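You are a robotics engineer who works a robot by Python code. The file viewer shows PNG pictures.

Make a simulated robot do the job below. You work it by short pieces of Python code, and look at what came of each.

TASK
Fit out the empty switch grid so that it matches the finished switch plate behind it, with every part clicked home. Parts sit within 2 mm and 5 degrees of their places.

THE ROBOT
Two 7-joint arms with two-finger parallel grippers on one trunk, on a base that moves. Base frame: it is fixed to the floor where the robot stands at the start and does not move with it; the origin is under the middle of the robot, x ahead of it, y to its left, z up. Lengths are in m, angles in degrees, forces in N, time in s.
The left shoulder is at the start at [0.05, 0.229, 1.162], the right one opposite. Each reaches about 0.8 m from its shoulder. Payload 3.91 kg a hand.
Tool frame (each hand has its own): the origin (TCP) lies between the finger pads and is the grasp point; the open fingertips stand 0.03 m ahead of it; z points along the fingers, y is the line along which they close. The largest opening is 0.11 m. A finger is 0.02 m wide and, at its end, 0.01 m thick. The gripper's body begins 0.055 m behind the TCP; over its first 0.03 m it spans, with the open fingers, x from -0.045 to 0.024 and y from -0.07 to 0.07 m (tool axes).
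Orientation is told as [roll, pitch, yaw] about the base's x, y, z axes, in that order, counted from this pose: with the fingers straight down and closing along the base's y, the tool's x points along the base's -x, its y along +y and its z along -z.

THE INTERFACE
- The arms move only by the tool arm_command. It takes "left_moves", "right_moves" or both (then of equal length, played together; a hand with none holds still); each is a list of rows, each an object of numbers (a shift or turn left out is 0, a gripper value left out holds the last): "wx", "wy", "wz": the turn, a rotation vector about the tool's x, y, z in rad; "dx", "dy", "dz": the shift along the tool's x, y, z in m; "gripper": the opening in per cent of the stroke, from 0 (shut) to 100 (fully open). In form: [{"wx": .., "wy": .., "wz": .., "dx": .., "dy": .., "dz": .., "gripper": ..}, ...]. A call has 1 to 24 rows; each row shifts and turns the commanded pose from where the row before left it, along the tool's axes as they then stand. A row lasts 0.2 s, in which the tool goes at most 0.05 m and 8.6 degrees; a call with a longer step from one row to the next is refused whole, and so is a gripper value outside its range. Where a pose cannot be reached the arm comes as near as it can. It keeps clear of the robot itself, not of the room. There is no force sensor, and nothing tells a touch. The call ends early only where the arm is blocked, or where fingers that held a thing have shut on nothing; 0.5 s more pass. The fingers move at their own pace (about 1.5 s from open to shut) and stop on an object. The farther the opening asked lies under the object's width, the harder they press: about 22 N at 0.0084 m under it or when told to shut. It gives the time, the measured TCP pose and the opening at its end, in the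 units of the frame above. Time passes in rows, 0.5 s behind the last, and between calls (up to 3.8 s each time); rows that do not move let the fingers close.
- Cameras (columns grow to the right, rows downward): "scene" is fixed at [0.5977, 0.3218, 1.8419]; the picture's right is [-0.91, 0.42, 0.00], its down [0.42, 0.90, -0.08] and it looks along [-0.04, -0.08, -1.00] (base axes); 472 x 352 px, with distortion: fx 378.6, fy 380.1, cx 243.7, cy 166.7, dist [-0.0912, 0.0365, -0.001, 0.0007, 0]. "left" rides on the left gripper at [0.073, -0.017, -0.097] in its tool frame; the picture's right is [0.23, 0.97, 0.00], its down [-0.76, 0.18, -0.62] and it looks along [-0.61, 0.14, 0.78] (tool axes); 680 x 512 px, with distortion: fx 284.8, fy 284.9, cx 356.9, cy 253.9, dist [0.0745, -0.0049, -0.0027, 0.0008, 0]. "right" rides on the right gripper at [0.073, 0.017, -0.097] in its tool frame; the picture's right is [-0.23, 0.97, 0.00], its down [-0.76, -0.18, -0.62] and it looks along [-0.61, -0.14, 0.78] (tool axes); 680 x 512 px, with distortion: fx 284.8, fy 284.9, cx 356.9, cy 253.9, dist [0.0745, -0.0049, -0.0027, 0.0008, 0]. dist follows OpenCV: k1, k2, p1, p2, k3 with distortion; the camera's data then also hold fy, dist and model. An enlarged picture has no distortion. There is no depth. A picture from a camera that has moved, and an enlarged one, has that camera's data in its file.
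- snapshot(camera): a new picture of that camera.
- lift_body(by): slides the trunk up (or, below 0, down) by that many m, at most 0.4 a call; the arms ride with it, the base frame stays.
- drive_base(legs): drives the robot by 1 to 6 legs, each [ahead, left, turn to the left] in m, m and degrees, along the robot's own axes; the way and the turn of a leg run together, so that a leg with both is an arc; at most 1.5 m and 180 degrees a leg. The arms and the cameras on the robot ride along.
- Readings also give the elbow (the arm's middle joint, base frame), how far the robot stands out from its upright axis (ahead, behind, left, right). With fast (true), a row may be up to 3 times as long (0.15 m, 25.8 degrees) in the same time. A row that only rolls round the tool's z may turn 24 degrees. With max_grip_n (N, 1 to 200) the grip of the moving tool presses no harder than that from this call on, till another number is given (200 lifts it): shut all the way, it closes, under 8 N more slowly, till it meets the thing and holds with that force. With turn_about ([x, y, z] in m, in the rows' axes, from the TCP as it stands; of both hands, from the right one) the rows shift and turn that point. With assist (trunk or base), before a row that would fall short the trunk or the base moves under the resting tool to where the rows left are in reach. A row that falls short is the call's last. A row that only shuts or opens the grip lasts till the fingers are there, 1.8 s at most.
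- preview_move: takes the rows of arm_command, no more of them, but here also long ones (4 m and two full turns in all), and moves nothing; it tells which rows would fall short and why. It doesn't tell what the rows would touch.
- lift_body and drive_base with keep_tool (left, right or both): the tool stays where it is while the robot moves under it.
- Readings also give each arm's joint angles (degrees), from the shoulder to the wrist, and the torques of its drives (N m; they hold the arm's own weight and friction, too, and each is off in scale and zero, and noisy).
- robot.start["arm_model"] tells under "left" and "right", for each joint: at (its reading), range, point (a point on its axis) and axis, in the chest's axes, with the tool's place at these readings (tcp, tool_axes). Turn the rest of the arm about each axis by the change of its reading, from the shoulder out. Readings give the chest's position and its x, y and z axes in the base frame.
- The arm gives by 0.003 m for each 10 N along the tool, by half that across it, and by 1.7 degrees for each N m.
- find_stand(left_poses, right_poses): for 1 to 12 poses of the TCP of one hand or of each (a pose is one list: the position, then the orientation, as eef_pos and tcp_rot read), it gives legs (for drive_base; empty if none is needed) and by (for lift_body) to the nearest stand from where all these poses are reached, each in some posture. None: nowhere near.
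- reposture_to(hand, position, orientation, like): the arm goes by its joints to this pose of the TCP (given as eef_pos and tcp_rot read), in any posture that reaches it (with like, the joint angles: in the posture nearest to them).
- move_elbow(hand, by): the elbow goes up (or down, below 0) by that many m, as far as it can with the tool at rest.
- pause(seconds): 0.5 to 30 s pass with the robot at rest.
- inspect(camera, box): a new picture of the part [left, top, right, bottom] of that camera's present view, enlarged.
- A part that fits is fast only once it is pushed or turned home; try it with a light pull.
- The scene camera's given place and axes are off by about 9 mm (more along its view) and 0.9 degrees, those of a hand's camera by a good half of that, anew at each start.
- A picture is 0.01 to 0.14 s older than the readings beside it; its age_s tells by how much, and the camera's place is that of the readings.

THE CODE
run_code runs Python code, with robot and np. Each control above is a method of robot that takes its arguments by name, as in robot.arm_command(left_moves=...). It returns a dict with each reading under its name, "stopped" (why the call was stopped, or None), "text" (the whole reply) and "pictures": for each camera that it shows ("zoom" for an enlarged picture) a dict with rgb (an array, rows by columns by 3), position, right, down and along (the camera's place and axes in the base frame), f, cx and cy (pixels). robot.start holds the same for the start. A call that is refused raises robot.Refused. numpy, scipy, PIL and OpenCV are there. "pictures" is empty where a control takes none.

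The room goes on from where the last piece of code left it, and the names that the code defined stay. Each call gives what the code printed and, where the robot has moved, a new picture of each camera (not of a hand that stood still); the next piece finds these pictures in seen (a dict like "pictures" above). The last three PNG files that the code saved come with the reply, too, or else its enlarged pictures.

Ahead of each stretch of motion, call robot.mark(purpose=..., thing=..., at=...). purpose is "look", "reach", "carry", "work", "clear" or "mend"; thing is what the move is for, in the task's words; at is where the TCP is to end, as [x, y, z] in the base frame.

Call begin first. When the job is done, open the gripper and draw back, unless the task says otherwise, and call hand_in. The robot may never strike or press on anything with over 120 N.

Request:
begin()

```text
The code runs in /workdir/runs/start0.
time_s: 0.0
left_eef_pos: [0.2616, 0.3244, 1.1811]
left_tcp_rot: [0.0, -0.1, -0.1]
left_gripper_width: 0.1102
left_joint angles: [15.5, 116.6, 18.6, 126.0, -48.0, 100.0, -139.4]
left_joint torques: [3.16, 7.44, 4.74, -4.45, -0.07, -0.15, 0.09]
left_elbow: [0.0302, 0.5042, 1.3059]
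right_eef_pos: [0.3493, 0.0542, 1.1276]
right_tcp_rot: [0.1, 0.0, -0.1]
right_gripper_width: 0.11
right_joint angles: [101.3, 4.5, -72.6, 95.7, -76.4, 106.6, -85.1]
right_joint torques: [12.15, 1.15, 6.05, -1.17, 0.01, 0.0, -0.01]
right_elbow: [0.353, -0.2322, 1.2262]
trunk travel left (down, up): [-0.382, 0.121]
robot x, y, heading: [0.0006, -0.003, -0.0]
stands out: [0.413, 0.295, 0.578, 0.295]
chest position: [0.0002, 0.0001, 1.162]
chest axes: [[1.0, 0.0, 0.0], [0.0, 1.0, 0.0], [0.0, 0.0, 1.0]]
at 0 s; pictures: scene, right, left
```

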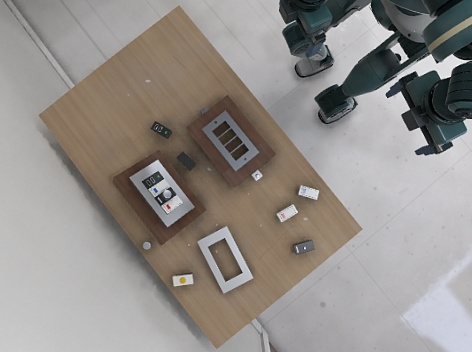

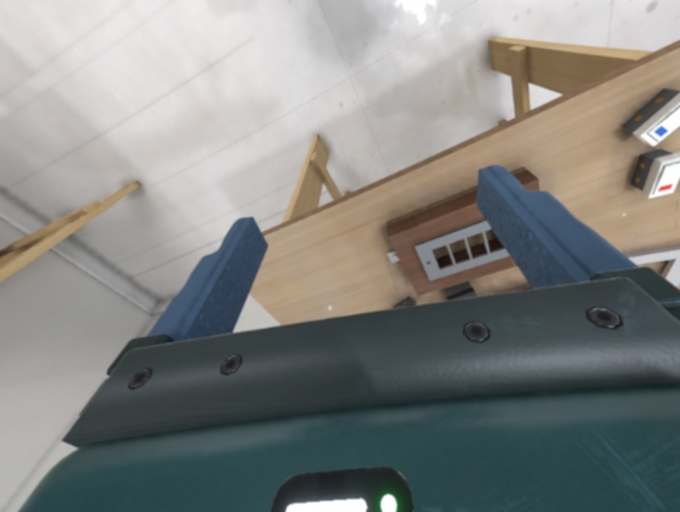

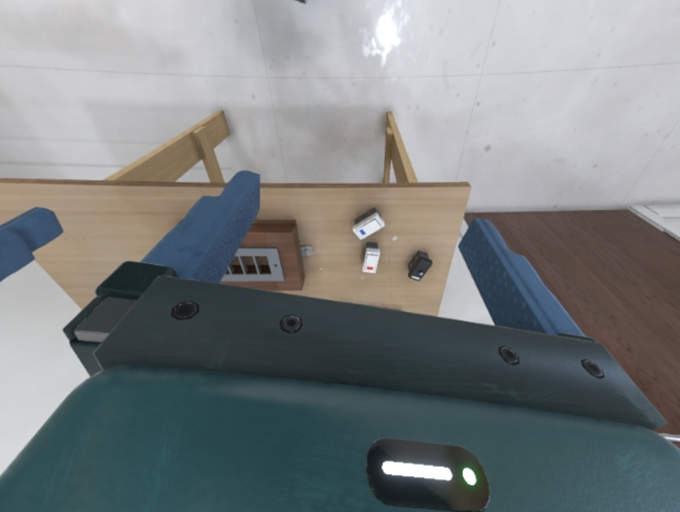

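```python
from PIL import Image
import cv2, json
print(robot.start.keys())
print(robot.start['arm_model'])
for k,v in robot.start['pictures'].items():
    print(k,{a:b for a,b in v.items() if a!='rgb'})
def sv(p,name):
    Image.fromarray(np.asarray(p['rgb']).astype(np.uint8)).save(name)
Z={}
for n,b in dict(a=[110,140,220,250],b=[180,85,290,195],c=[255,165,345,270]).items():
    r=robot.inspect(camera='scene',box=b); Z[n]=r['pictures']['zoom']; sv(Z[n],n+'.png')
    print({a:b for a,b in Z[n].items() if a!='rgb'},Z[n]['rgb'].shape)
```

```text
dict_keys(['stopped', 'text', 'time_s', 'left_eef_pos', 'left_tcp_rot', 'left_gripper_width', 'left_joint angles', 'left_joint torques', 'left_elbow', 'right_eef_pos', 'right_tcp_rot', 'right_gripper_width', 'right_joint angles', 'right_joint torques', 'right_elbow', 'trunk travel left (down, up)', 'robot x, y, heading', 'stands out', 'chest position', 'chest axes', 'pictures', 'arm_model'])
{'left': {'at': [15.5, 116.56, 18.6, 126.01, -47.97, 100.02, -139.39], 'range': [[-66.0, 170.0], [-23.0, 147.0], [-147.0, 147.0], [2.0, 144.0], [-164.0, 164.0], [-115.0, 115.0], [-172.0, 172.0]], 'point': [[0.05, 0.1646, 0.0], [0.05, 0.229, 0.0], [0.0389, 0.3122, 0.0401], [0.0297, 0.5034, 0.1441], [0.1094, 0.4547, 0.174], [0.2618, 0.3239, 0.2095], [0.2618, 0.3239, 0.1545]], 'axis': [[0.0, -1.0, 0.0], [0.9637, 0.0, 0.2672], [0.1195, -0.8945, -0.4309], [0.5338, 0.4238, -0.7317], [-0.7474, 0.6412, -0.1739], [0.6512, 0.7589, -0.0004], [0.0003, 0.0002, 1.0]], 'slides': [False, False, False, False, False, False, False], 'tcp': [0.2618, 0.3238, 0.0195], 'tool_axes': [[-1.0, 0.0003, 0.0003], [0.0003, 1.0, -0.0002], [-0.0003, -0.0002, -1.0]]}, 'right': {'at': [101.29, 4.48, -72.62, 95.67, -76.44, 106.64, -85.1], 'range': [[-66.0, 170.0], [-23.0, 147.0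], [-147.0, 147.0], [2.0, 144.0], [-164.0, 164.0], [-115.0, 115.0], [-172.0, 172.0]], 'point': [[0.05, -0.1646, 0.0], [0.05, -0.229, 0.0], [0.1409, -0.2363, 0.0181], [0.3534, -0.2342, 0.0666], [0.365, -0.1422, 0.0987], [0.3483, 0.0525, 0.1572], [0.3483, 0.0525, 0.1022]], 'axis': [[0.0, -1.0, 0.0], [0.1957, 0.0, -0.9807], [0.9777, -0.0781, 0.1951], [-0.2097, -0.2979, 0.9313], [-0.082, 0.9545, 0.2868], [-0.9963, -0.0856, 0.0], [0.0, 0.0004, -1.0]], 'slides': [False, False, False, False, False, False, False], 'tcp': [0.3483, 0.0526, -0.0328], 'tool_axes': [[-1.0, -0.0002, 0.0], [-0.0002, 1.0, 0.0004], [0.0, 0.0004, -1.0]]}}
scene {'position': array([0.5977, 0.3218, 1.8419]), 'right': array([-0.9059,  0.4235,  0.    ]), 'down': array([ 0.422 ,  0.9027, -0.0835]), 'along': array([-0.0353, -0.0756, -0.9965]), 'f': 378.6, 'cx': 243.7, 'cy': 166.7, 'fy': 380.1, 'dist': array([-0.0912,  0.0365, -0.001 ,  0.0007,  0.    ]), 'model': 'radial', 'age_s': 0.042}
right {'position': array([0.2748, 0.0698, 1.2255]), 'right': array([ 2.275e-01,  9.738e-01, -2.000e-04]), 'down': array([ 0.762 , -0.1779,  0.6226]), 'along': array([ 0.6062, -0.1418, -0.7825]), 'f': 284.8, 'cx': 356.9, 'cy': 253.9, 'fy': 284.9, 'dist': array([ 0.0745, -0.0049, -0.0027,  0.0008,  0.    ]), 'model': 'radial', 'age_s': 0.013}
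left {'position': array([0.1884, 0.3055, 1.2775]), 'right': array([-2.266e-01,  9.740e-01,  7.000e-04]), 'down': array([0.7624, 0.1769, 0.6225]), 'along': array([ 0.6062,  0.1416, -0.7826]), 'f': 284.8, 'cx': 356.9, 'cy': 253.9, 'fy': 284.9, 'dist': array([ 0.0745, -0.0049, -0.0027,  0.0008,  0.    ]), 'model': 'radial', 'age_s': 0.027}
{'position': array([0.5977, 0.3218, 1.8419]), 'right': array([-0.9059,  0.4235,  0.    ]), 'down': array([ 0.422 ,  0.9027, -0.0835]), 'along': array([-0.0353, -0.0756, -0.9965]), 'f': 1193.6, 'cx': 487.5, 'cy': 84.7, 'age_s': 0.042} (351, 472, 3)
{'position': array([0.5977, 0.3218, 1.8419]), 'right': array([-0.9059,  0.4235,  0.    ]), 'down': array([ 0.422 ,  0.9027, -0.0835]), 'along': array([-0.0353, -0.0756, -0.9965]), 'f': 1205.2, 'cx': 264.0, 'cy': 260.5, 'age_s': 0.042} (351, 472, 3)
{'position': array([0.5977, 0.3218, 1.8419]), 'right': array([-0.9059,  0.4235,  0.    ]), 'down': array([ 0.422 ,  0.9027, -0.0835]), 'along': array([-0.0353, -0.0756, -0.9965]), 'f': 1252.8, 'cx': 47.3, 'cy': 5.5, 'age_s': 0.042} (351, 472, 3)
at 0 s; pictures: a.png, b.png, c.png
```

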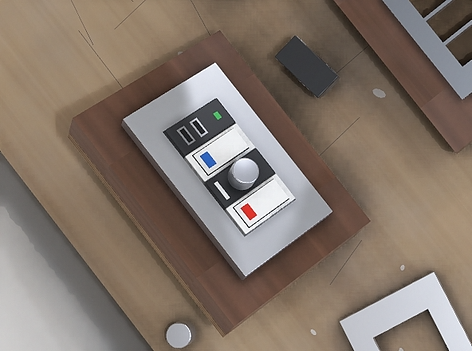

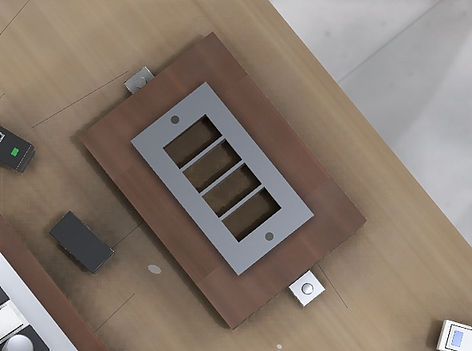

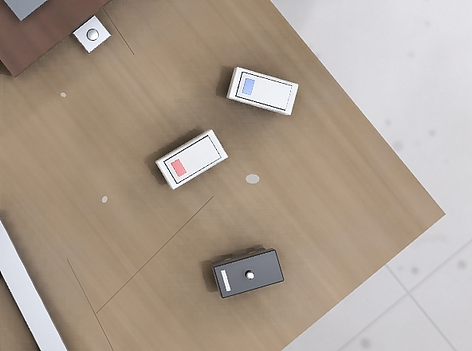

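```python
def zoom(cam,b):
    r=robot.inspect(camera=cam,box=b); return r['pictures']['zoom']
def zc(u,v,w=79,cam='scene'):
    h=w*0.7458 if cam=='scene' else w*0.753
    return zoom(cam,[int(round(u-w/2)),int(round(v-h/2)),int(round(u+w/2)),int(round(v+h/2))])
def montage(ps,name,cols=2,sc=1):
    ims=[np.asarray(p['rgb'] if isinstance(p,dict) else p).astype(np.uint8) for p in ps]
    H=max(i.shape[0] for i in ims);W=max(i.shape[1] for i in ims)
    rows=(len(ims)+cols-1)//cols
    M=np.zeros((rows*H,cols*W,3),np.uint8)
    for k,i in enumerate(ims):
        M[(k//cols)*H:(k//cols)*H+i.shape[0],(k%cols)*W:(k%cols)*W+i.shape[1]]=i
    if sc!=1: M=cv2.resize(M,None,fx=sc,fy=sc,interpolation=cv2.INTER_CUBIC)
    Image.fromarray(M).save(name)
Z['model']=zc(162,194,85)
Z['usb']=zc(172,143)
Z['yellow']=zc(166,263)
Z['cover']=zc(226,260,98)
Z['grid']=zc(231,141,90)
Z['rb']=zc(298,203)
Z['dim']=zc(303,244)
montage([Z['model']],'a.png',1,2.5)
montage([Z['usb'],Z['yellow'],Z['rb'],Z['dim']],'b.png',2,1.6)
montage([Z['cover'],Z['grid']],'c.png',2,1.6)
```

```text
at 0 s; pictures: a.png, b.png, c.png
```

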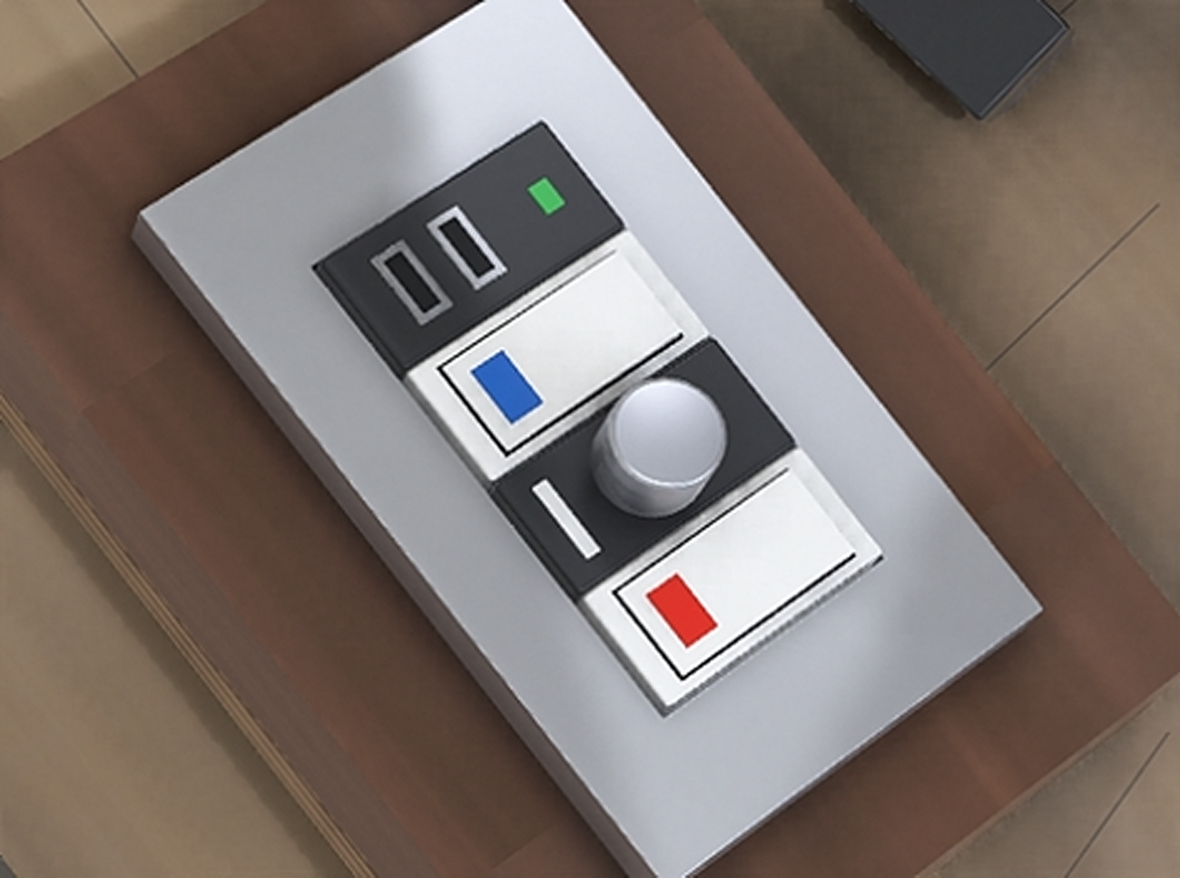

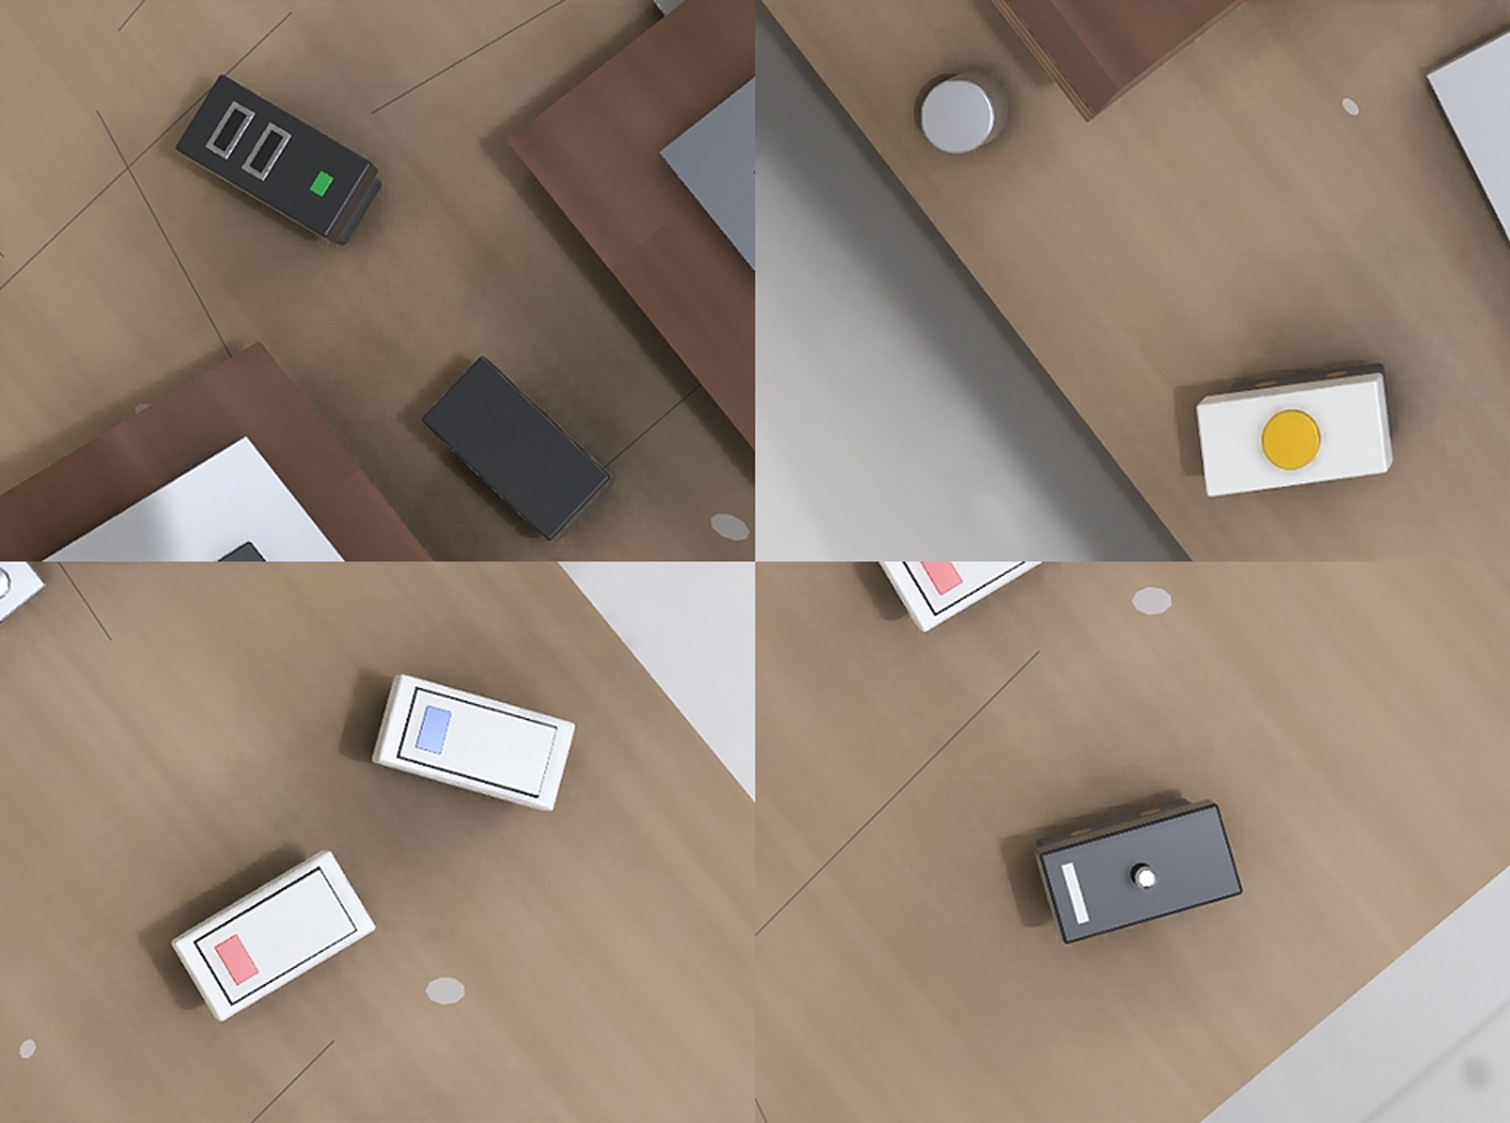

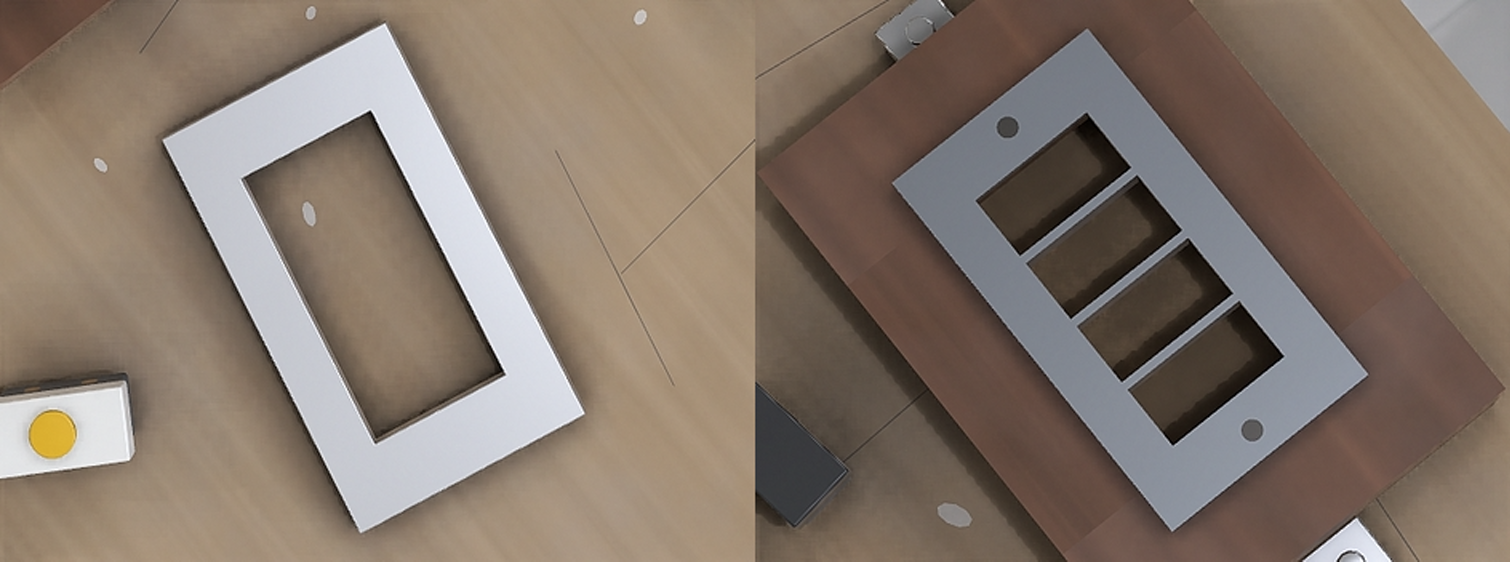

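```python
Z['L1']=zoom('left',[335,200,449,286]); sv(Z['L1'],'a.png')
Z['L2']=zoom('left',[212,212,326,298]); sv(Z['L2'],'b.png')
Z['R1']=zoom('right',[380,185,540,305]); 
Z['R2']=zoom('right',[530,85,680,200]); 
montage([Z['R1'],Z['R2']],'c.png',2)
```

```text
at 0 s; pictures: a.png, b.png, c.png
```

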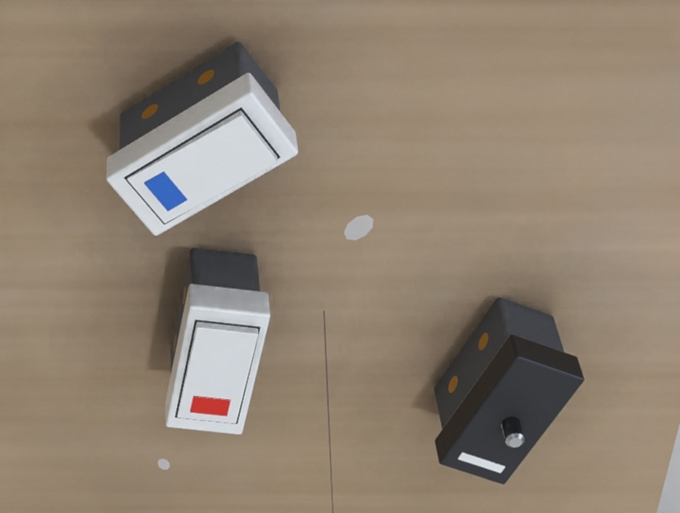

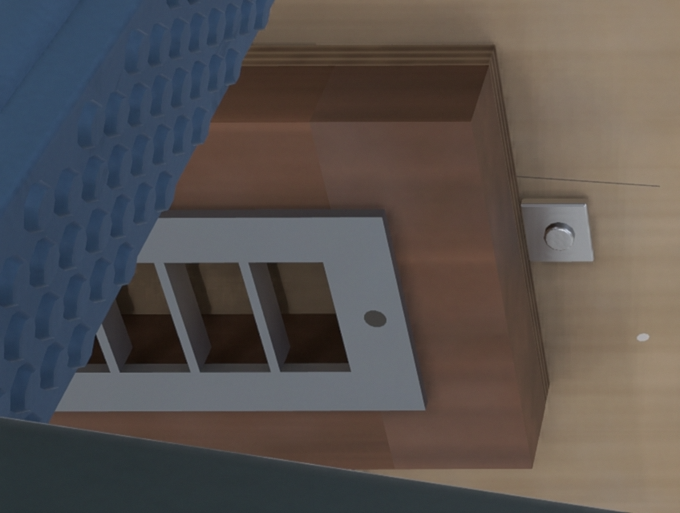

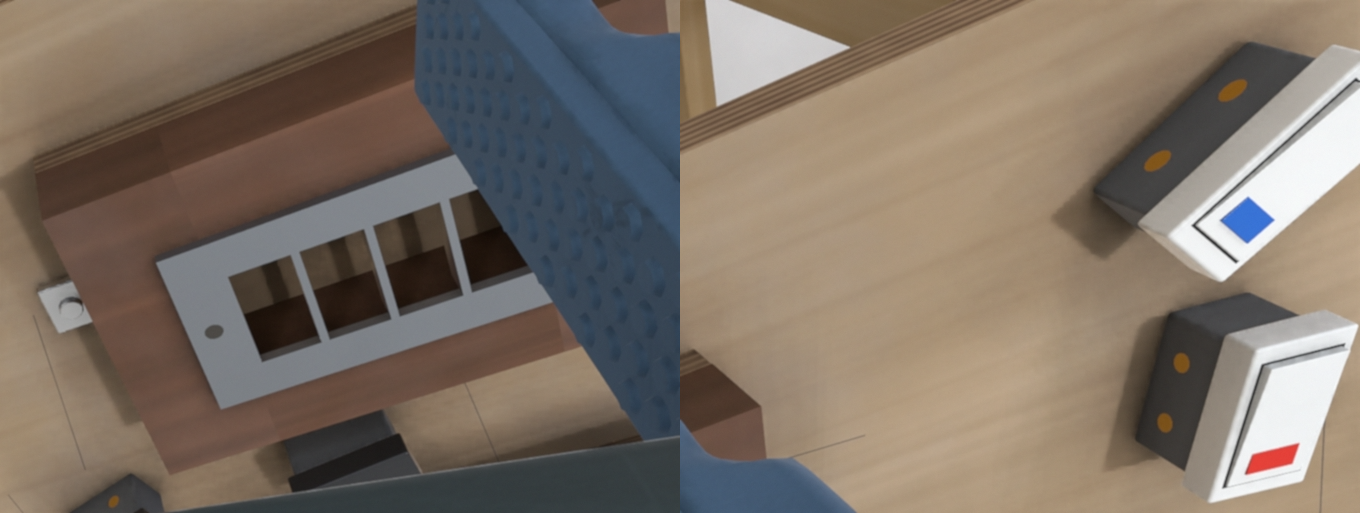

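```python
from scipy.spatial.transform import Rotation as Rot
from scipy.optimize import least_squares
np.set_printoptions(precision=4,suppress=True,linewidth=160)
def camR(p):
    M=np.array([p['right'],p['down'],p['along']]).T
    U,S,Vt=np.linalg.svd(M); return U@Vt
def nrm(p,u,v):
    if 'dist' in p and p['dist'] is not None:
        K=np.array([[p['f'],0,p['cx']],[0,p.get('fy',p['f']),p['cy']],[0,0,1]])
        x,y=cv2.undistortPoints(np.array([[[u,v]]],float),K,np.array(p['dist'],float))[0,0]
    else: x,y=(u-p['cx'])/p['f'],(v-p['cy'])/p['f']
    return np.array([x,y,1.])
def ray(p,u,v):
    d=camR(p)@nrm(p,u,v); return np.array(p['position']),d/np.linalg.norm(d)
def onz(p,u,v,z):
    o,d=ray(p,u,v); return o+d*(z-o[2])/d[2]
def tri(obs):
    A=np.zeros((3,3));b=np.zeros(3);rs=[ray(*o) for o in obs]
    for o,d in rs:
        P=np.eye(3)-np.outer(d,d);A+=P;b+=P@o
    X=np.linalg.solve(A,b)
    return X,[round(1000*np.linalg.norm(np.cross(X-o,d)),1) for o,d in rs]
def m16(u,v,c=0,r=0): return ((u+.5)/1.6-.5-472*c,(v+.5)/1.6-.5-351*r)
F=dict(
 blue=[('rb',*m16(433,730,0,1)),('L1',166,191),('R2',567,220)],
 red=[('rb',*m16(236,960,0,1)),('L1',210,406),('R2',592,459)],
 spot=[('rb',*m16(445,991,0,1)),('L1',359,227)],
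 spot2=[('rb',*m16(27,1048,0,1)),('L1',163,464)],
 shaft=[('dim',*m16(1146,878,1,1)),('L1',514,440)],
 dmark=[('dim',*m16(1075,893,1,1)),('L1',481,463)],
 scrL=[('grid',*m16(1252,430,1)),('L2',375,318)],
 scrR=[('grid',*m16(1007,127,1)),('R1',214,331)],
 gNL=[('grid',*m16(1367,374,1)),('L2',383,217)],
 gFL=[('grid',*m16(1172,531,1)),('L2',426,410)],
 gNR=[('grid',*m16(1087,29,1)),('R1',158,263)],
 gFR=[('grid',*m16(892,182,1)),('R1',222,408)],
 hNL=[('grid',*m16(1284,356,1)),('L2',324,263)],
 hFL=[('grid',*m16(1172,446,1)),('L2',351,372)],
 hNR=[('grid',*m16(1087,113,1)),('R1',229,277)],
 hFR=[('grid',*m16(975,201,1)),('R1',263,362)],
 boltR=[('grid',*m16(919,31,1)),('R1',71,309)],
)
for k,o in F.items():
    print(k,*tri([(Z[a],u,v) for a,u,v in o]))
```

```text
blue [0.4518 0.3727 0.877 ] [np.float64(2.7), np.float64(4.0), np.float64(3.0)]
red [0.5275 0.4054 0.877 ] [np.float64(2.5), np.float64(4.2), np.float64(4.0)]
spot [0.473  0.4419 0.8428] [np.float64(2.7), np.float64(2.7)]
spot2 [0.586  0.4067 0.8418] [np.float64(2.6), np.float64(2.6)]
shaft [0.511  0.5003 0.8862] [np.float64(2.1), np.float64(2.1)]
dmark [0.5291 0.4974 0.8786] [np.float64(2.2), np.float64(2.2)]
scrL [0.5521 0.2363 0.8844] [np.float64(3.1), np.float64(3.1)]
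scrR [0.5811 0.1139 0.8837] [np.float64(1.4), np.float64(1.4)]
gNL [0.5126 0.2359 0.884 ] [np.float64(3.5), np.float64(3.5)]
gFL [0.5874 0.2542 0.8847] [np.float64(3.1), np.float64(3.1)]
gNR [0.5454 0.0968 0.8838] [np.float64(0.9), np.float64(0.9)]
gFR [0.6207 0.1142 0.8838] [np.float64(1.7), np.float64(1.7)]
hNL [0.5336 0.22   0.8845] [np.float64(3.4), np.float64(3.4)]
hFL [0.5765 0.2302 0.8843] [np.float64(3.0), np.float64(3.0)]
hNR [0.5567 0.1207 0.8843] [np.float64(1.2), np.float64(1.2)]
hFR [0.5999 0.1307 0.8842] [np.float64(1.6), np.float64(1.6)]
boltR [0.593  0.064  0.8428] [np.float64(1.6), np.float64(1.6)]
at 0 s; pictures: none, as the robot has not moved
```

```python
def rect(name,p,pts,z):
    P=np.array([onz(p,u,v,z) for u,v in pts]); 
    E=np.roll(P,-1,0)-P
    print(name,'c',P.mean(0),'len',1000*np.linalg.norm(E,axis=1),'ang',np.degrees(np.arctan2(E[:,1],E[:,0])).round(1)); return P
rect('blue',Z['rb'],[m16(*q,0,1) for q in [(400,675),(575,724),(551,809),(374,761)]],0.875)
rect('red',Z['rb'],[m16(*q,0,1) for q in [(329,851),(375,928),(220,1020),(172,942)]],0.875)
rect('dim',Z['dim'],[m16(*q,1,1) for q in [(1039,852),(1216,803),(1243,892),(1064,943)]],0.877)
rect('usb',Z['usb'],[m16(*q,0,0) for q in [(220,75),(366,162),(323,235),(176,147)]],0.877)
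rect('blank',Z['usb'],[m16(*q,0,0) for q in [(481,357),(606,474),(547,536),(422,420)]],0.877)
rect('yellow',Z['yellow'],[m16(*q,1,0) for q in [(1197,404),(1379,380),(1389,471),(1208,496)]],0.877)
rect('cover',Z['cover'],[m16(*q,0,0) for q in [(386,23),(584,413),(360,532),(163,141)]],0.85)
rect('coverin',Z['cover'],[m16(*q,0,0) for q in [(371,110),(505,374),(376,443),(241,178)]],0.85)
rect('grid',Z['grid'],[m16(*q,1,0) for q in [(1087,29),(1367,374),(1172,531),(892,182)]],0.884)
rect('gridin',Z['grid'],[m16(*q,1,0) for q in [(1087,113),(1284,356),(1172,446),(975,201)]],0.884)
rect('slot',Z['grid'],[m16(*q,1,0) for q in [(1087,113),(1131,167),(1020,256),(975,201)]],0.884)
for z in (0.855,0.86): print('knob',onz(Z['yellow'],*m16(957,117,1),z), np.linalg.norm(onz(Z['yellow'],*m16(920,117,1),z)-onz(Z['yellow'],*m16(993,117,1),z)))
s=lambda u,v:(u/2.5,v/2.5)
rect('modelmods',Z['model'],[s(*q) for q in [(541,121),(882,551),(668,710),(320,261)]],0.895)
for n,q in dict(green=(546,196),blue=(506,387),white=(566,518),red=(681,610),knob=(670,430)).items(): print(n,onz(Z['model'],*s(*q),0.895))
S=robot.start['pictures']['scene']
for q in [(179,6),(362,228),(217,348),(39,116)]: print('table',onz(S,*q,0.84))
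for q in [(227,95),(275,153),(233,187),(187,127)]: print('box',onz(S,*q,0.88))
for q in [(159,150),(206,208),(162,244),(112,178)]: print('mbox',onz(S,*q,0.88))
```

```text
blue c [0.4411 0.3784 0.875 ] len [49.354  24.0869 49.7118 24.5327] ang [ 139.3   48.3  -40.2 -132.5]
red c [0.5132 0.4023 0.875 ] len [24.1224 48.9472 24.5804 49.3675] ang [  95.5    5.3  -83.6 -175.2]
dim c [0.5116 0.4981 0.877 ] len [48.7989 24.2321 49.354  24.5628] ang [ 170.2   81.2   -9.4 -100.1]
usb c [0.7181 0.0697 0.877 ] len [47.6276 23.4496 47.9296 23.3977] ang [ 124.1   35.4  -55.9 -145.3]
blank c [0.6907 0.1721 0.877 ] len [47.5138 23.4087 47.2532 23.6741] ang [ 112.    21.8  -67.7 -157.6]
yellow c [0.8237 0.443  0.877 ] len [49.756  24.3621 49.4118 24.6468] ang [ 162.3   72.   -17.4 -107.2]
cover c [0.7083 0.4446 0.85  ] len [149.9539  86.8699 149.5774  87.3998] ang [  92.3    2.4  -87.5 -177.3]
coverin c [0.7082 0.4446 0.85  ] len [101.4311  50.1943 101.6912  50.7342] ang [  92.3    2.6  -87.4 -177.7]
grid c [0.5662 0.1743 0.884 ] len [138.6702  77.2312 139.0657  77.1743] ang [ 103.7   13.9  -76.3 -166.4]
gridin c [0.5662 0.1744 0.884 ] len [97.5418 44.3859 97.7954 44.2879] ang [ 103.7   13.9  -76.3 -166.4]
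slot c [0.5752 0.1377 0.884 ] len [21.83   44.1773 22.2175 44.2879] ang [ 103.9   14.1  -75.8 -166.4]
knob [0.878 0.326 0.855] 0.020411040598761615
knob [0.8766 0.3259 0.86  ] 0.02030763072644047
modelmods c [0.7756 0.2215 0.895 ] len [101.7437  48.3795 105.0791  47.8262] ang [ 104.    11.7  -76.5 -172.3]
green [0.769  0.1811 0.895 ]
blue [0.7899 0.2102 0.895 ]
white [0.7897 0.2368 0.895 ]
red [0.7774 0.261  0.895 ]
knob [0.7658 0.2301 0.895 ]
table [ 0.536  -0.2388  0.84  ]
table [0.3472 0.5255 0.84  ]
table [0.8255 0.6443 0.84  ]
table [ 1.015  -0.1199  0.84  ]
box [0.5241 0.0617 0.88  ]
box [0.4762 0.251  0.88  ]
box [0.61  0.284 0.88 ]
box [0.6528 0.0941 0.88  ]
mbox [0.7428 0.1177 0.88  ]
mbox [0.6944 0.3031 0.88  ]
mbox [0.8335 0.3383 0.88  ]
mbox [0.8829 0.1317 0.88  ]
at 0 s; pictures: none, as the robot has not moved
```

```python
L0=robot.start['pictures']['left'];R0=robot.start['pictures']['right']
th=np.radians(13.8); U=np.array([np.cos(th),np.sin(th),0]); V=np.array([-np.sin(th),np.cos(th),0])
uv=lambda X:np.array([X@U,X@V,X[2]])
for q in [(223,111),(229,135),(391,112),(300,2)]: X=onz(L0,*q,0);print('L',q,X,uv(X))
for q in [(318,135),(490,40),(138,182)]: X=onz(R0,*q,0);print('R',q,X,uv(X))
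for a,b in [((223,111),(318,135)),((391,112),(490,40)),((199,128),(316,155)),((389,128),(518,48))]:
    X,e=tri([(L0,*a),(R0,*b)]);print(X,uv(X),e)
Lp=[[0.441,0.378,0.895,0,0,-130],[0.513,0.402,0.895,0,0,-85],[0.512,0.498,0.895,0,0,-100],[0.566,0.174,0.91,0,0,-76],[0.566,0.174,0.98,0,0,-76],[0.708,0.445,0.87,0,0,-87.6],[0.877,0.326,0.875,0,0,-76]]
Rp=[[0.718,0.07,0.895,0,0,34],[0.575,0.138,0.91,0,0,104]]
print(robot.find_stand(left_poses=Lp)['text'])
print(robot.find_stand(left_poses=Lp,right_poses=Rp)['text'])
print(robot.find_stand(left_poses=Lp[:5])['text'])
print(robot.find_stand(left_poses=Lp+[[0.718,0.07,0.895,0,0,-146]])['text'])
Z['rob']=zoom('scene',[270,0,472,160]); montage([Z['rob']],'a.png',1,2)
```

```text
L (223, 111) [ 0.5894 -0.1508  0.    ] [ 0.5364 -0.2871  0.    ]
L (229, 135) [ 0.6775 -0.134   0.    ] [ 0.626  -0.2917  0.    ]
L (391, 112) [0.4335 0.5049 0.    ] [0.5415 0.3869 0.    ]
L (300, 2) [0.2006 0.1183 0.    ] [0.223 0.067 0.   ]
R (318, 135) [ 0.5852 -0.1662 -0.    ] [ 0.5286 -0.301  -0.    ]
R (490, 40) [0.4406 0.4857 0.    ] [0.5437 0.3666 0.    ]
R (138, 182) [ 0.6105 -1.0044  0.    ] [ 0.3533 -1.1211  0.    ]
[ 0.6091 -0.1796 -0.0769] [ 0.5486 -0.3197 -0.0769] [np.float64(4.5), np.float64(4.5)]
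[ 0.4545  0.5216 -0.1065] [ 0.5658  0.3982 -0.1065] [np.float64(0.5), np.float64(0.5)]
[ 0.587  -0.1473  0.2369] [ 0.5349 -0.2831  0.2369] [np.float64(1.7), np.float64(1.7)]
[0.4409 0.4776 0.2363] [0.5421 0.3587 0.2363] [np.float64(4.9), np.float64(4.9)]
legs: [[0.225, 0.0, 0.0], [0.0, 0.0, -30.0]]
by: -0.2
legs: None
by: None
legs: [[0.075, 0.0, 0.0]]
by: 0.0
legs: [[0.225, 0.0, 0.0], [0.0, 0.0, -30.0]]
by: -0.2
at 0 s; pictures: scene, a.png
```

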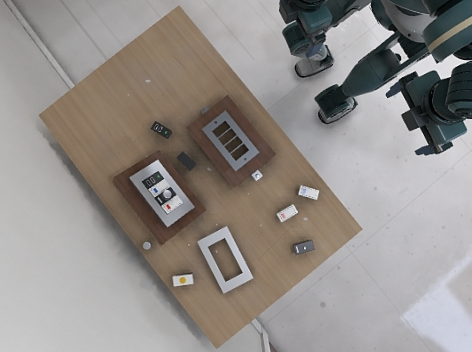

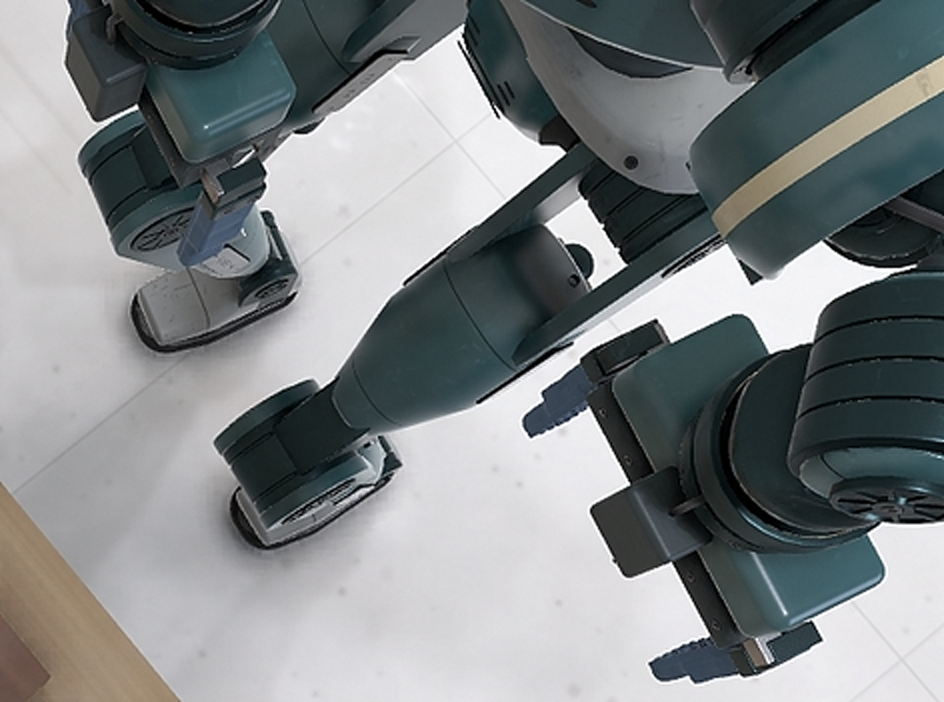

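```python
from scipy.spatial.transform import Slerp
R00=np.diag([-1.,1,-1])
def Rrpy(r): return Rot.from_euler('xyz',r,degrees=True).as_matrix()@R00
def rpyR(R): return Rot.from_matrix(R@R00).as_euler('xyz',degrees=True)
CMD={'left':[np.array(robot.start['left_eef_pos'],float),Rrpy([0,0,0]),100.],'right':[np.array(robot.start['right_eef_pos'],float),Rrpy([0,0,0]),100.]}
def rows_from(poses,hand='left'):
    p,R,g=CMD[hand]; rows=[]
    for q,Q,gg in poses:
        d=R.T@(q-p); w=Rot.from_matrix(R.T@Q).as_rotvec()
        r=dict(dx=d[0],dy=d[1],dz=d[2],wx=w[0],wy=w[1],wz=w[2])
        if gg is not None: r['gripper']=gg
        rows.append({k:float(v) for k,v in r.items()}); p,R=q,Q
    return rows
def prev(lst):
    print(robot.preview_move(left_moves=rows_from([(np.array(a[:3]),Rrpy([0,0,a[3]]),None) for a in lst]))['text'])
prev([[0.513,0.402,0.98,95],[0.513,0.402,0.895,95],[0.513,0.402,0.98,95],[0.557,0.211,0.98,104],[0.557,0.211,0.905,104],[0.557,0.211,0.96,104],[0.512,0.498,0.96,80],[0.512,0.498,0.895,80],[0.512,0.498,0.98,80],[0.563,0.186,0.98,104],[0.563,0.186,0.905,104],[0.563,0.186,0.96,104],[0.441,0.378,0.96,50],[0.441,0.378,0.895,50],[0.441,0.378,0.98,50],[0.569,0.162,0.98,104],[0.569,0.162,0.905,104]])
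Z['f0a']=zc(240,195,114,'left');Z['f0b']=zc(485,245,114,'left')
montage([Z['f0a'],Z['f0b']],'a.png')
Z['R3']=zc(465,250,114,'right');Z['R4']=zc(622,160,114,'right');Z['R5']=zc(622,115,114,'right')
montage([Z['R3'],Z['R4']],'b.png')
print({a:b for a,b in Z['f0a'].items() if a!='rgb'})
```

```text
left hand would fall short: row 4, 5, 6, 10, 11, 12, 13, 16, 17 (row 4: joint 1, 2 at its end (1 is at the shoulder); short by 0.032 m and 1.0 degrees; another posture of the arm reaches the last pose; with assist the robot looks for a place from which the rows are in reach)
{'position': array([0.1884, 0.3055, 1.2775]), 'right': array([-0.2266,  0.974 ,  0.0007]), 'down': array([0.7624, 0.1769, 0.6225]), 'along': array([ 0.6062,  0.1416, -0.7826]), 'f': 1717.2, 'cx': 1029.6, 'cy': 604.8, 'age_s': 0.027}
at 0 s; pictures: scene, a.png, b.png
```

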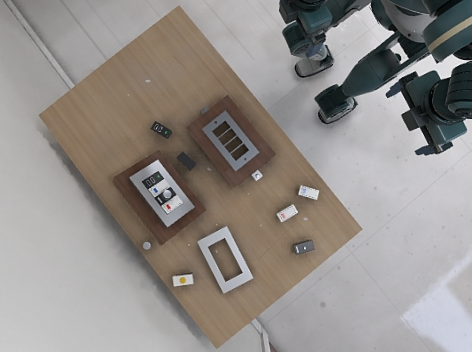

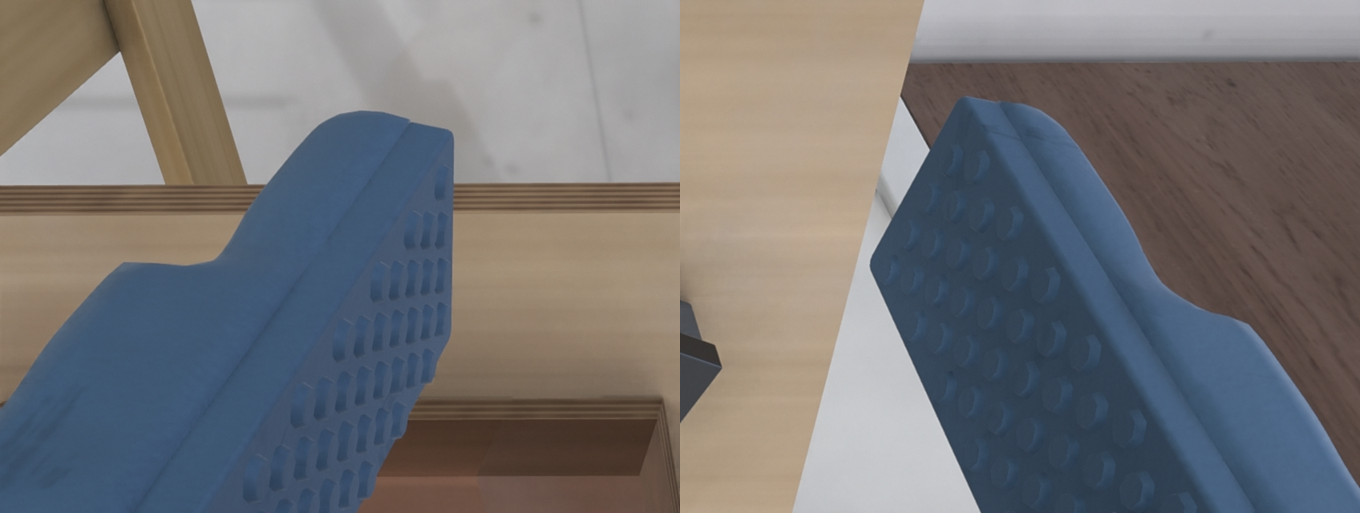

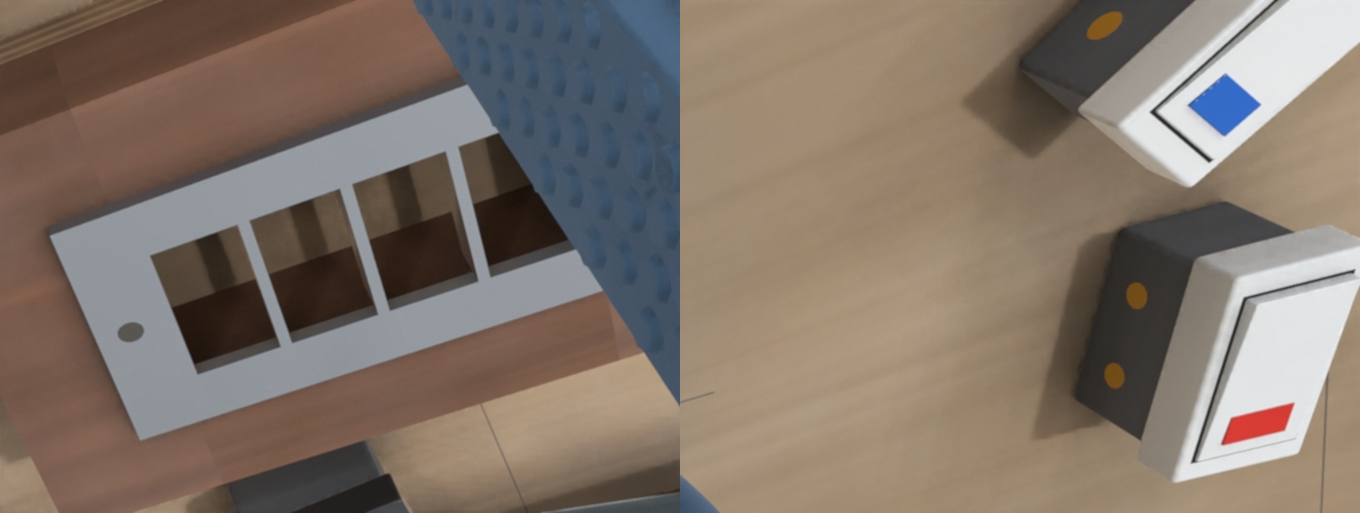

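```python
AM=robot.start['arm_model']
def fk(q,hand='left',full=False):
    m=AM[hand]; R=np.eye(3); t=np.zeros(3); pts=[]
    for i in range(7):
        a=np.array(m['axis'][i]);a=a/np.linalg.norm(a);p=np.array(m['point'][i])
        pts.append(R@p+t)
        Ri=Rot.from_rotvec(a*np.radians(q[i]-m['at'][i])).as_matrix()
        t=t+R@(p-Ri@p);R=R@Ri
    P=R@np.array(m['tcp'])+t; Q=R@np.array(m['tool_axes']).T
    return (P,Q,np.array(pts)) if full else (P,Q)
def ik(p,Q,q0,hand='left',base=(0,0,0,1.162),w=0.002):
    Rb=Rot.from_euler('z',base[2],degrees=True).as_matrix()
    pc=Rb.T@(np.array(p)-[base[0],base[1],base[3]]);Qc=Rb.T@Q
    rg=np.array(AM[hand]['range']); q0=np.array(q0,float)
    def f(q):
        P,R=fk(q,hand); return np.r_[(P-pc)*1000,Rot.from_matrix(R.T@Qc).as_rotvec()*300,w*(q-q0)]
    r=least_squares(f,np.clip(q0,rg[:,0]+1,rg[:,1]-1),bounds=(rg[:,0],rg[:,1]))
    return r.x,np.linalg.norm(r.fun[:6]),Rb@fk(r.x,hand,True)[2][3]+[base[0],base[1],base[3]]
qB=[75,45,-60,75,-65,90,-80]
for a in [[0.513,0.402,0.99,95],[0.513,0.402,0.895,95],[0.557,0.211,0.95,104],[0.557,0.211,0.905,104],[0.512,0.498,0.96,80],[0.512,0.498,0.895,80],[0.441,0.378,0.895,50],[0.569,0.162,0.905,104]]:
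    q,e,el=ik(a[:3],Rrpy([0,0,a[3]]),qB);print(a,q.round(0),round(e,2),el)
qs=np.array(robot.start['left_joint angles'])
for tgt in ([0.513,0.402,0.99,95],[0.47,0.39,1.04,60]):
  q1,_,_=ik(tgt[:3],Rrpy([0,0,tgt[3]]),qB)
  print(q1)
  for s_ in np.linspace(0,1,9):
    P,Q=fk(qs+(q1-qs)*s_);print(P+[0,0,1.162],rpyR(Q).round(0))
for base in [(0.135,0.077,-40,1.162),(0.162,0.047,-30,1.162),(0.22,0.02,-15,1.162)]:
  print(base)
  for a in [[0.718,0.07,0.895,34],[0.575,0.138,0.95,104],[0.575,0.138,0.905,104],[0.708,0.445,0.87,92],[0.566,0.174,0.905,104],[0.877,0.326,0.875,70],[0.877,0.326,0.97,70]]:
    q,e,el=ik(a[:3],Rrpy([0,0,a[3]]),qB,base=base);print(a,q.round(0),round(e,2),el)
```

```text
[0.513, 0.402, 0.99, 95] [ 80.  58. -72.  80. -97.  99. -65.] 0.0 [0.2267 0.4833 1.1375]
[0.513, 0.402, 0.895, 95] [  71.   58.  -75.   78. -100.   87.  -66.] 0.0 [0.2236 0.4805 1.1066]
[0.557, 0.211, 0.95, 104] [ 81.  34. -79.  75. -99.  94. -36.] 0.0 [0.3142 0.3875 1.1226]
[0.557, 0.211, 0.905, 104] [  76.   34.  -80.   74. -102.   89.  -37.] 0.0 [0.3119 0.3849 1.1022]
[0.512, 0.498, 0.96, 80] [ 78.  62. -74.  65. -98.  93. -97.] 0.0 [0.2117 0.4928 1.1347]
[0.512, 0.498, 0.895, 80] [ 72.  60. -75.  63. -97.  85. -98.] 0.0 [0.2128 0.4891 1.1141]
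[0.441, 0.378, 0.895, 50] [  66.   68.  -74.   99. -100.   85. -100.] 0.0 [0.1724 0.5102 1.1131]
[0.569, 0.162, 0.905, 104] [  78.   26.  -82.   68. -101.   89.  -34.] 0.0 [0.3318 0.3465 1.1049]
[ 80.0877  58.4667 -71.7514  79.5098 -96.9317  98.6158 -65.3098]
[0.2619 0.3239 1.1816] [ 0. -0. -0.]
[0.2891 0.3625 1.1737] [-7. -2. 17.]
[0.3162 0.3962 1.1536] [-13.   0.  32.]
[0.3454 0.4201 1.1238] [-16.   5.  46.]
[0.3773 0.4316 1.0886] [-15.  10.  58.]
[0.4112 0.4315 1.0533] [-11.  13.  68.]
[0.4457 0.423  1.0224] [-6. 13. 78.]
[0.4798 0.4113 1.0001] [-1.  8. 87.]
[0.513 0.402 0.99 ] [ 0.  0. 95.]
[ 82.4509  64.0639 -67.4916  91.35   -93.0434 105.7562 -93.7903]
[0.2619 0.3239 1.1816] [ 0. -0. -0.]
[0.2812 0.359  1.1741] [-5. -2. 12.]
[0.3012 0.3882 1.1576] [-10.  -1.  23.]
[0.3238 0.4085 1.1343] [-13.   1.  32.]
[0.3498 0.4185 1.1079] [-14.   4.  39.]
[0.3786 0.4187 1.0822] [-12.   7.  45.]
[0.4091 0.4116 1.0606] [-9.  7. 51.]
[0.4399 0.4007 1.0458] [-5.  5. 56.]
[0.47 0.39 1.04] [-0.  0. 60.]
(0.135, 0.077, -40, 1.162)
[0.718, 0.07, 0.895, 34] [  66.   66.  -73.   98. -100.   86.  -75.] 0.0 [0.5998 0.3454 1.109 ]
[0.575, 0.138, 0.95, 104] [ 65.  88. -69. 135. -94.  87.  12.] 0.0 [0.5433 0.4365 1.1548]
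[0.575, 0.138, 0.905, 104] [  59.   86.  -74.  134. -102.   81.   12.] 0.0 [0.5465 0.4327 1.1466]
[0.708, 0.445, 0.87, 92] [ 60. 111. -92.  90. -78.  60. -72.] 0.0 [0.4508 0.4987 1.2062]
[0.566, 0.174, 0.905, 104] [  60.   95.  -78.  137. -101.   76.    8.] 0.0 [0.5166 0.461  1.1693]
[0.877, 0.326, 0.875, 70] [ 65.  73. -73.  47. -90.  79. -96.] 0.0 [0.5857 0.3764 1.1199]
[0.877, 0.326, 0.97, 70] [ 76.  76. -70.  52. -97.  93. -95.] 0.0 [0.5827 0.386  1.1459]
(0.162, 0.047, -30, 1.162)
[0.718, 0.07, 0.895, 34] [  69.   56.  -76.   97. -102.   88.  -76.] 0.0 [0.5972 0.345  1.0988]
[0.575, 0.138, 0.95, 104] [ 65.  77. -68. 135. -96.  92.  11.] 0.0 [0.5407 0.4365 1.1309]
[0.575, 0.138, 0.905, 104] [  58.   76.  -71.  134. -104.   87.   11.] 0.0 [0.5394 0.4356 1.118 ]
[0.708, 0.445, 0.87, 92] [ 58. 102. -85.  90. -83.  65. -71.] 0.0 [0.4419 0.5048 1.1866]
[0.566, 0.174, 0.905, 104] [  58.   85.  -74.  137. -103.   82.    7.] 0.0 [0.5097 0.4654 1.1428]
[0.877, 0.326, 0.875, 70] [ 70.  63. -76.  47. -94.  81. -97.] 0.0 [0.5842 0.3755 1.1121]
[0.877, 0.326, 0.97, 70] [ 81.  65. -74.  51. -98.  94. -95.] 0.0 [0.5826 0.3849 1.1436]
(0.22, 0.02, -15, 1.162)
[0.718, 0.07, 0.895, 34] [  72.   41.  -80.   99. -103.   90.  -74.] 0.0 [0.6048 0.3485 1.0902]
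[0.575, 0.138, 0.95, 104] [ 66.  59. -69. 136. -98.  99.  13.] 0.0 [0.5508 0.4347 1.0984]
[0.575, 0.138, 0.905, 104] [  58.   59.  -70.  135. -107.   95.   11.] 0.0 [0.5412 0.4359 1.0741]
[0.708, 0.445, 0.87, 92] [ 58.  89. -76.  93. -92.  72. -69.] 0.0 [0.4319 0.5206 1.1521]
[0.566, 0.174, 0.905, 104] [  57.   68.  -70.  139. -107.   91.    7.] 0.0 [0.5111 0.4695 1.0944]
[0.877, 0.326, 0.875, 70] [ 74.  50. -79.  52. -97.  83. -94.] 0.0 [0.5863 0.3908 1.1062]
[0.877, 0.326, 0.97, 70] [ 83.  52. -77.  56. -98.  94. -92.] 0.0 [0.586  0.3995 1.1421]
at 0 s; pictures: none, as the robot has not moved
```

```python
def show(r,hand='left'):
    print('t',r.get('time_s'),'stopped',r['stopped'],'pos',r[hand+'_eef_pos'],'rot',r[hand+'_tcp_rot'],'w',r[hand+'_gripper_width'])
    print('  meas-cmd mm',(1000*(np.array(r[hand+'_eef_pos'])-CMD[hand][0])).round(1),'cmd rot',rpyR(CMD[hand][1]).round(2),'q',r[hand+'_joint angles'],'tq',r[hand+'_joint torques'],'chest',r['chest position'])
tgt=[0.513,0.402,0.98]
robot.mark(purpose='reach',thing='red rocker module',at=[0.513,0.402,0.898])
r=robot.reposture_to(hand='left',position=tgt,orientation=[0,0,95],like=[80,58,-72,80,-97,98,-65])
CMD['left']=[np.array(tgt),Rrpy([0,0,95]),100.]
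show(r);RD={0:robot.start,1:r}
```

```text
t 3.2 stopped None pos [0.5141, 0.4012, 0.9799] rot [-0.1, -0.1, 95.0] w 0.1102
  meas-cmd mm [ 1.1 -0.8 -0.1] cmd rot [ 0.  0. 95.] q [78.0, 58.4, -70.4, 79.7, -98.0, 97.9, -65.3] tq [12.45, 1.66, 6.47, 0.29, -0.12, -0.09, 0.14] chest [0.0002, 0.0001, 1.1625]
at 3 s; pictures: scene, left
```

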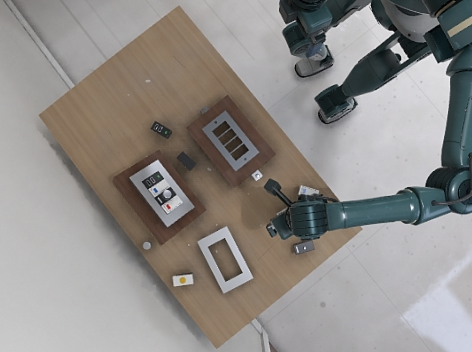

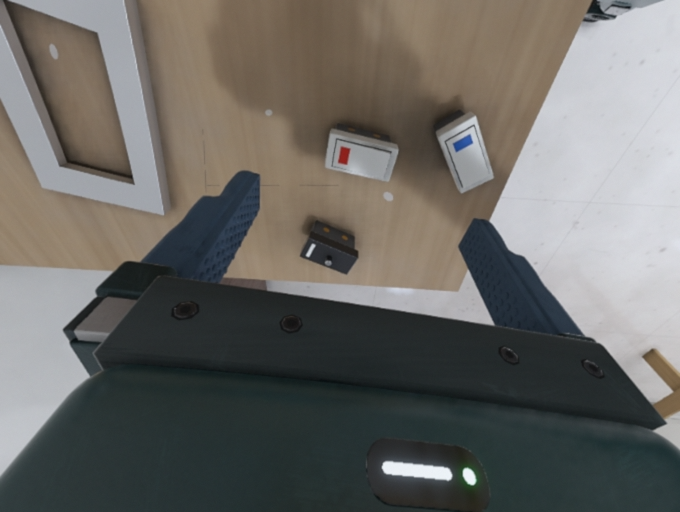

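```python
Z['1red']=zc(360,165,114,'left');Z['1blue']=zc(462,150,114,'left');Z['1dim']=zc(335,243,114,'left');Z['1spot']=zc(250,145,114,'left')
Z['1cov']=zc(110,170,160,'left');Z['1cov2']=zc(80,60,160,'left')
L1full=seen['left']
montage([Z['1red'],Z['1blue']],'a.png');montage([Z['1dim'],Z['1spot']],'b.png');montage([Z['1cov'],Z['1cov2']],'c.png')
for k in (0,1):
    p=Z['L1'] if k==0 else Z['1red']; Rt=Rrpy(RD[k]['left_tcp_rot'])
    print(Rt.T@(p['position']-RD[k]['left_eef_pos']));print(Rt.T@camR(p))
```

```text
[ 0.073  -0.019  -0.0965]
[[ 0.2283 -0.7631 -0.6046]
 [ 0.9736  0.1782  0.1427]
 [-0.0011 -0.6212  0.7837]]
[ 0.0728 -0.0156 -0.0973]
[[ 0.2271 -0.762  -0.6065]
 [ 0.9739  0.178   0.141 ]
 [ 0.0006 -0.6227  0.7825]]
at 3 s; pictures: a.png, b.png, c.png
```

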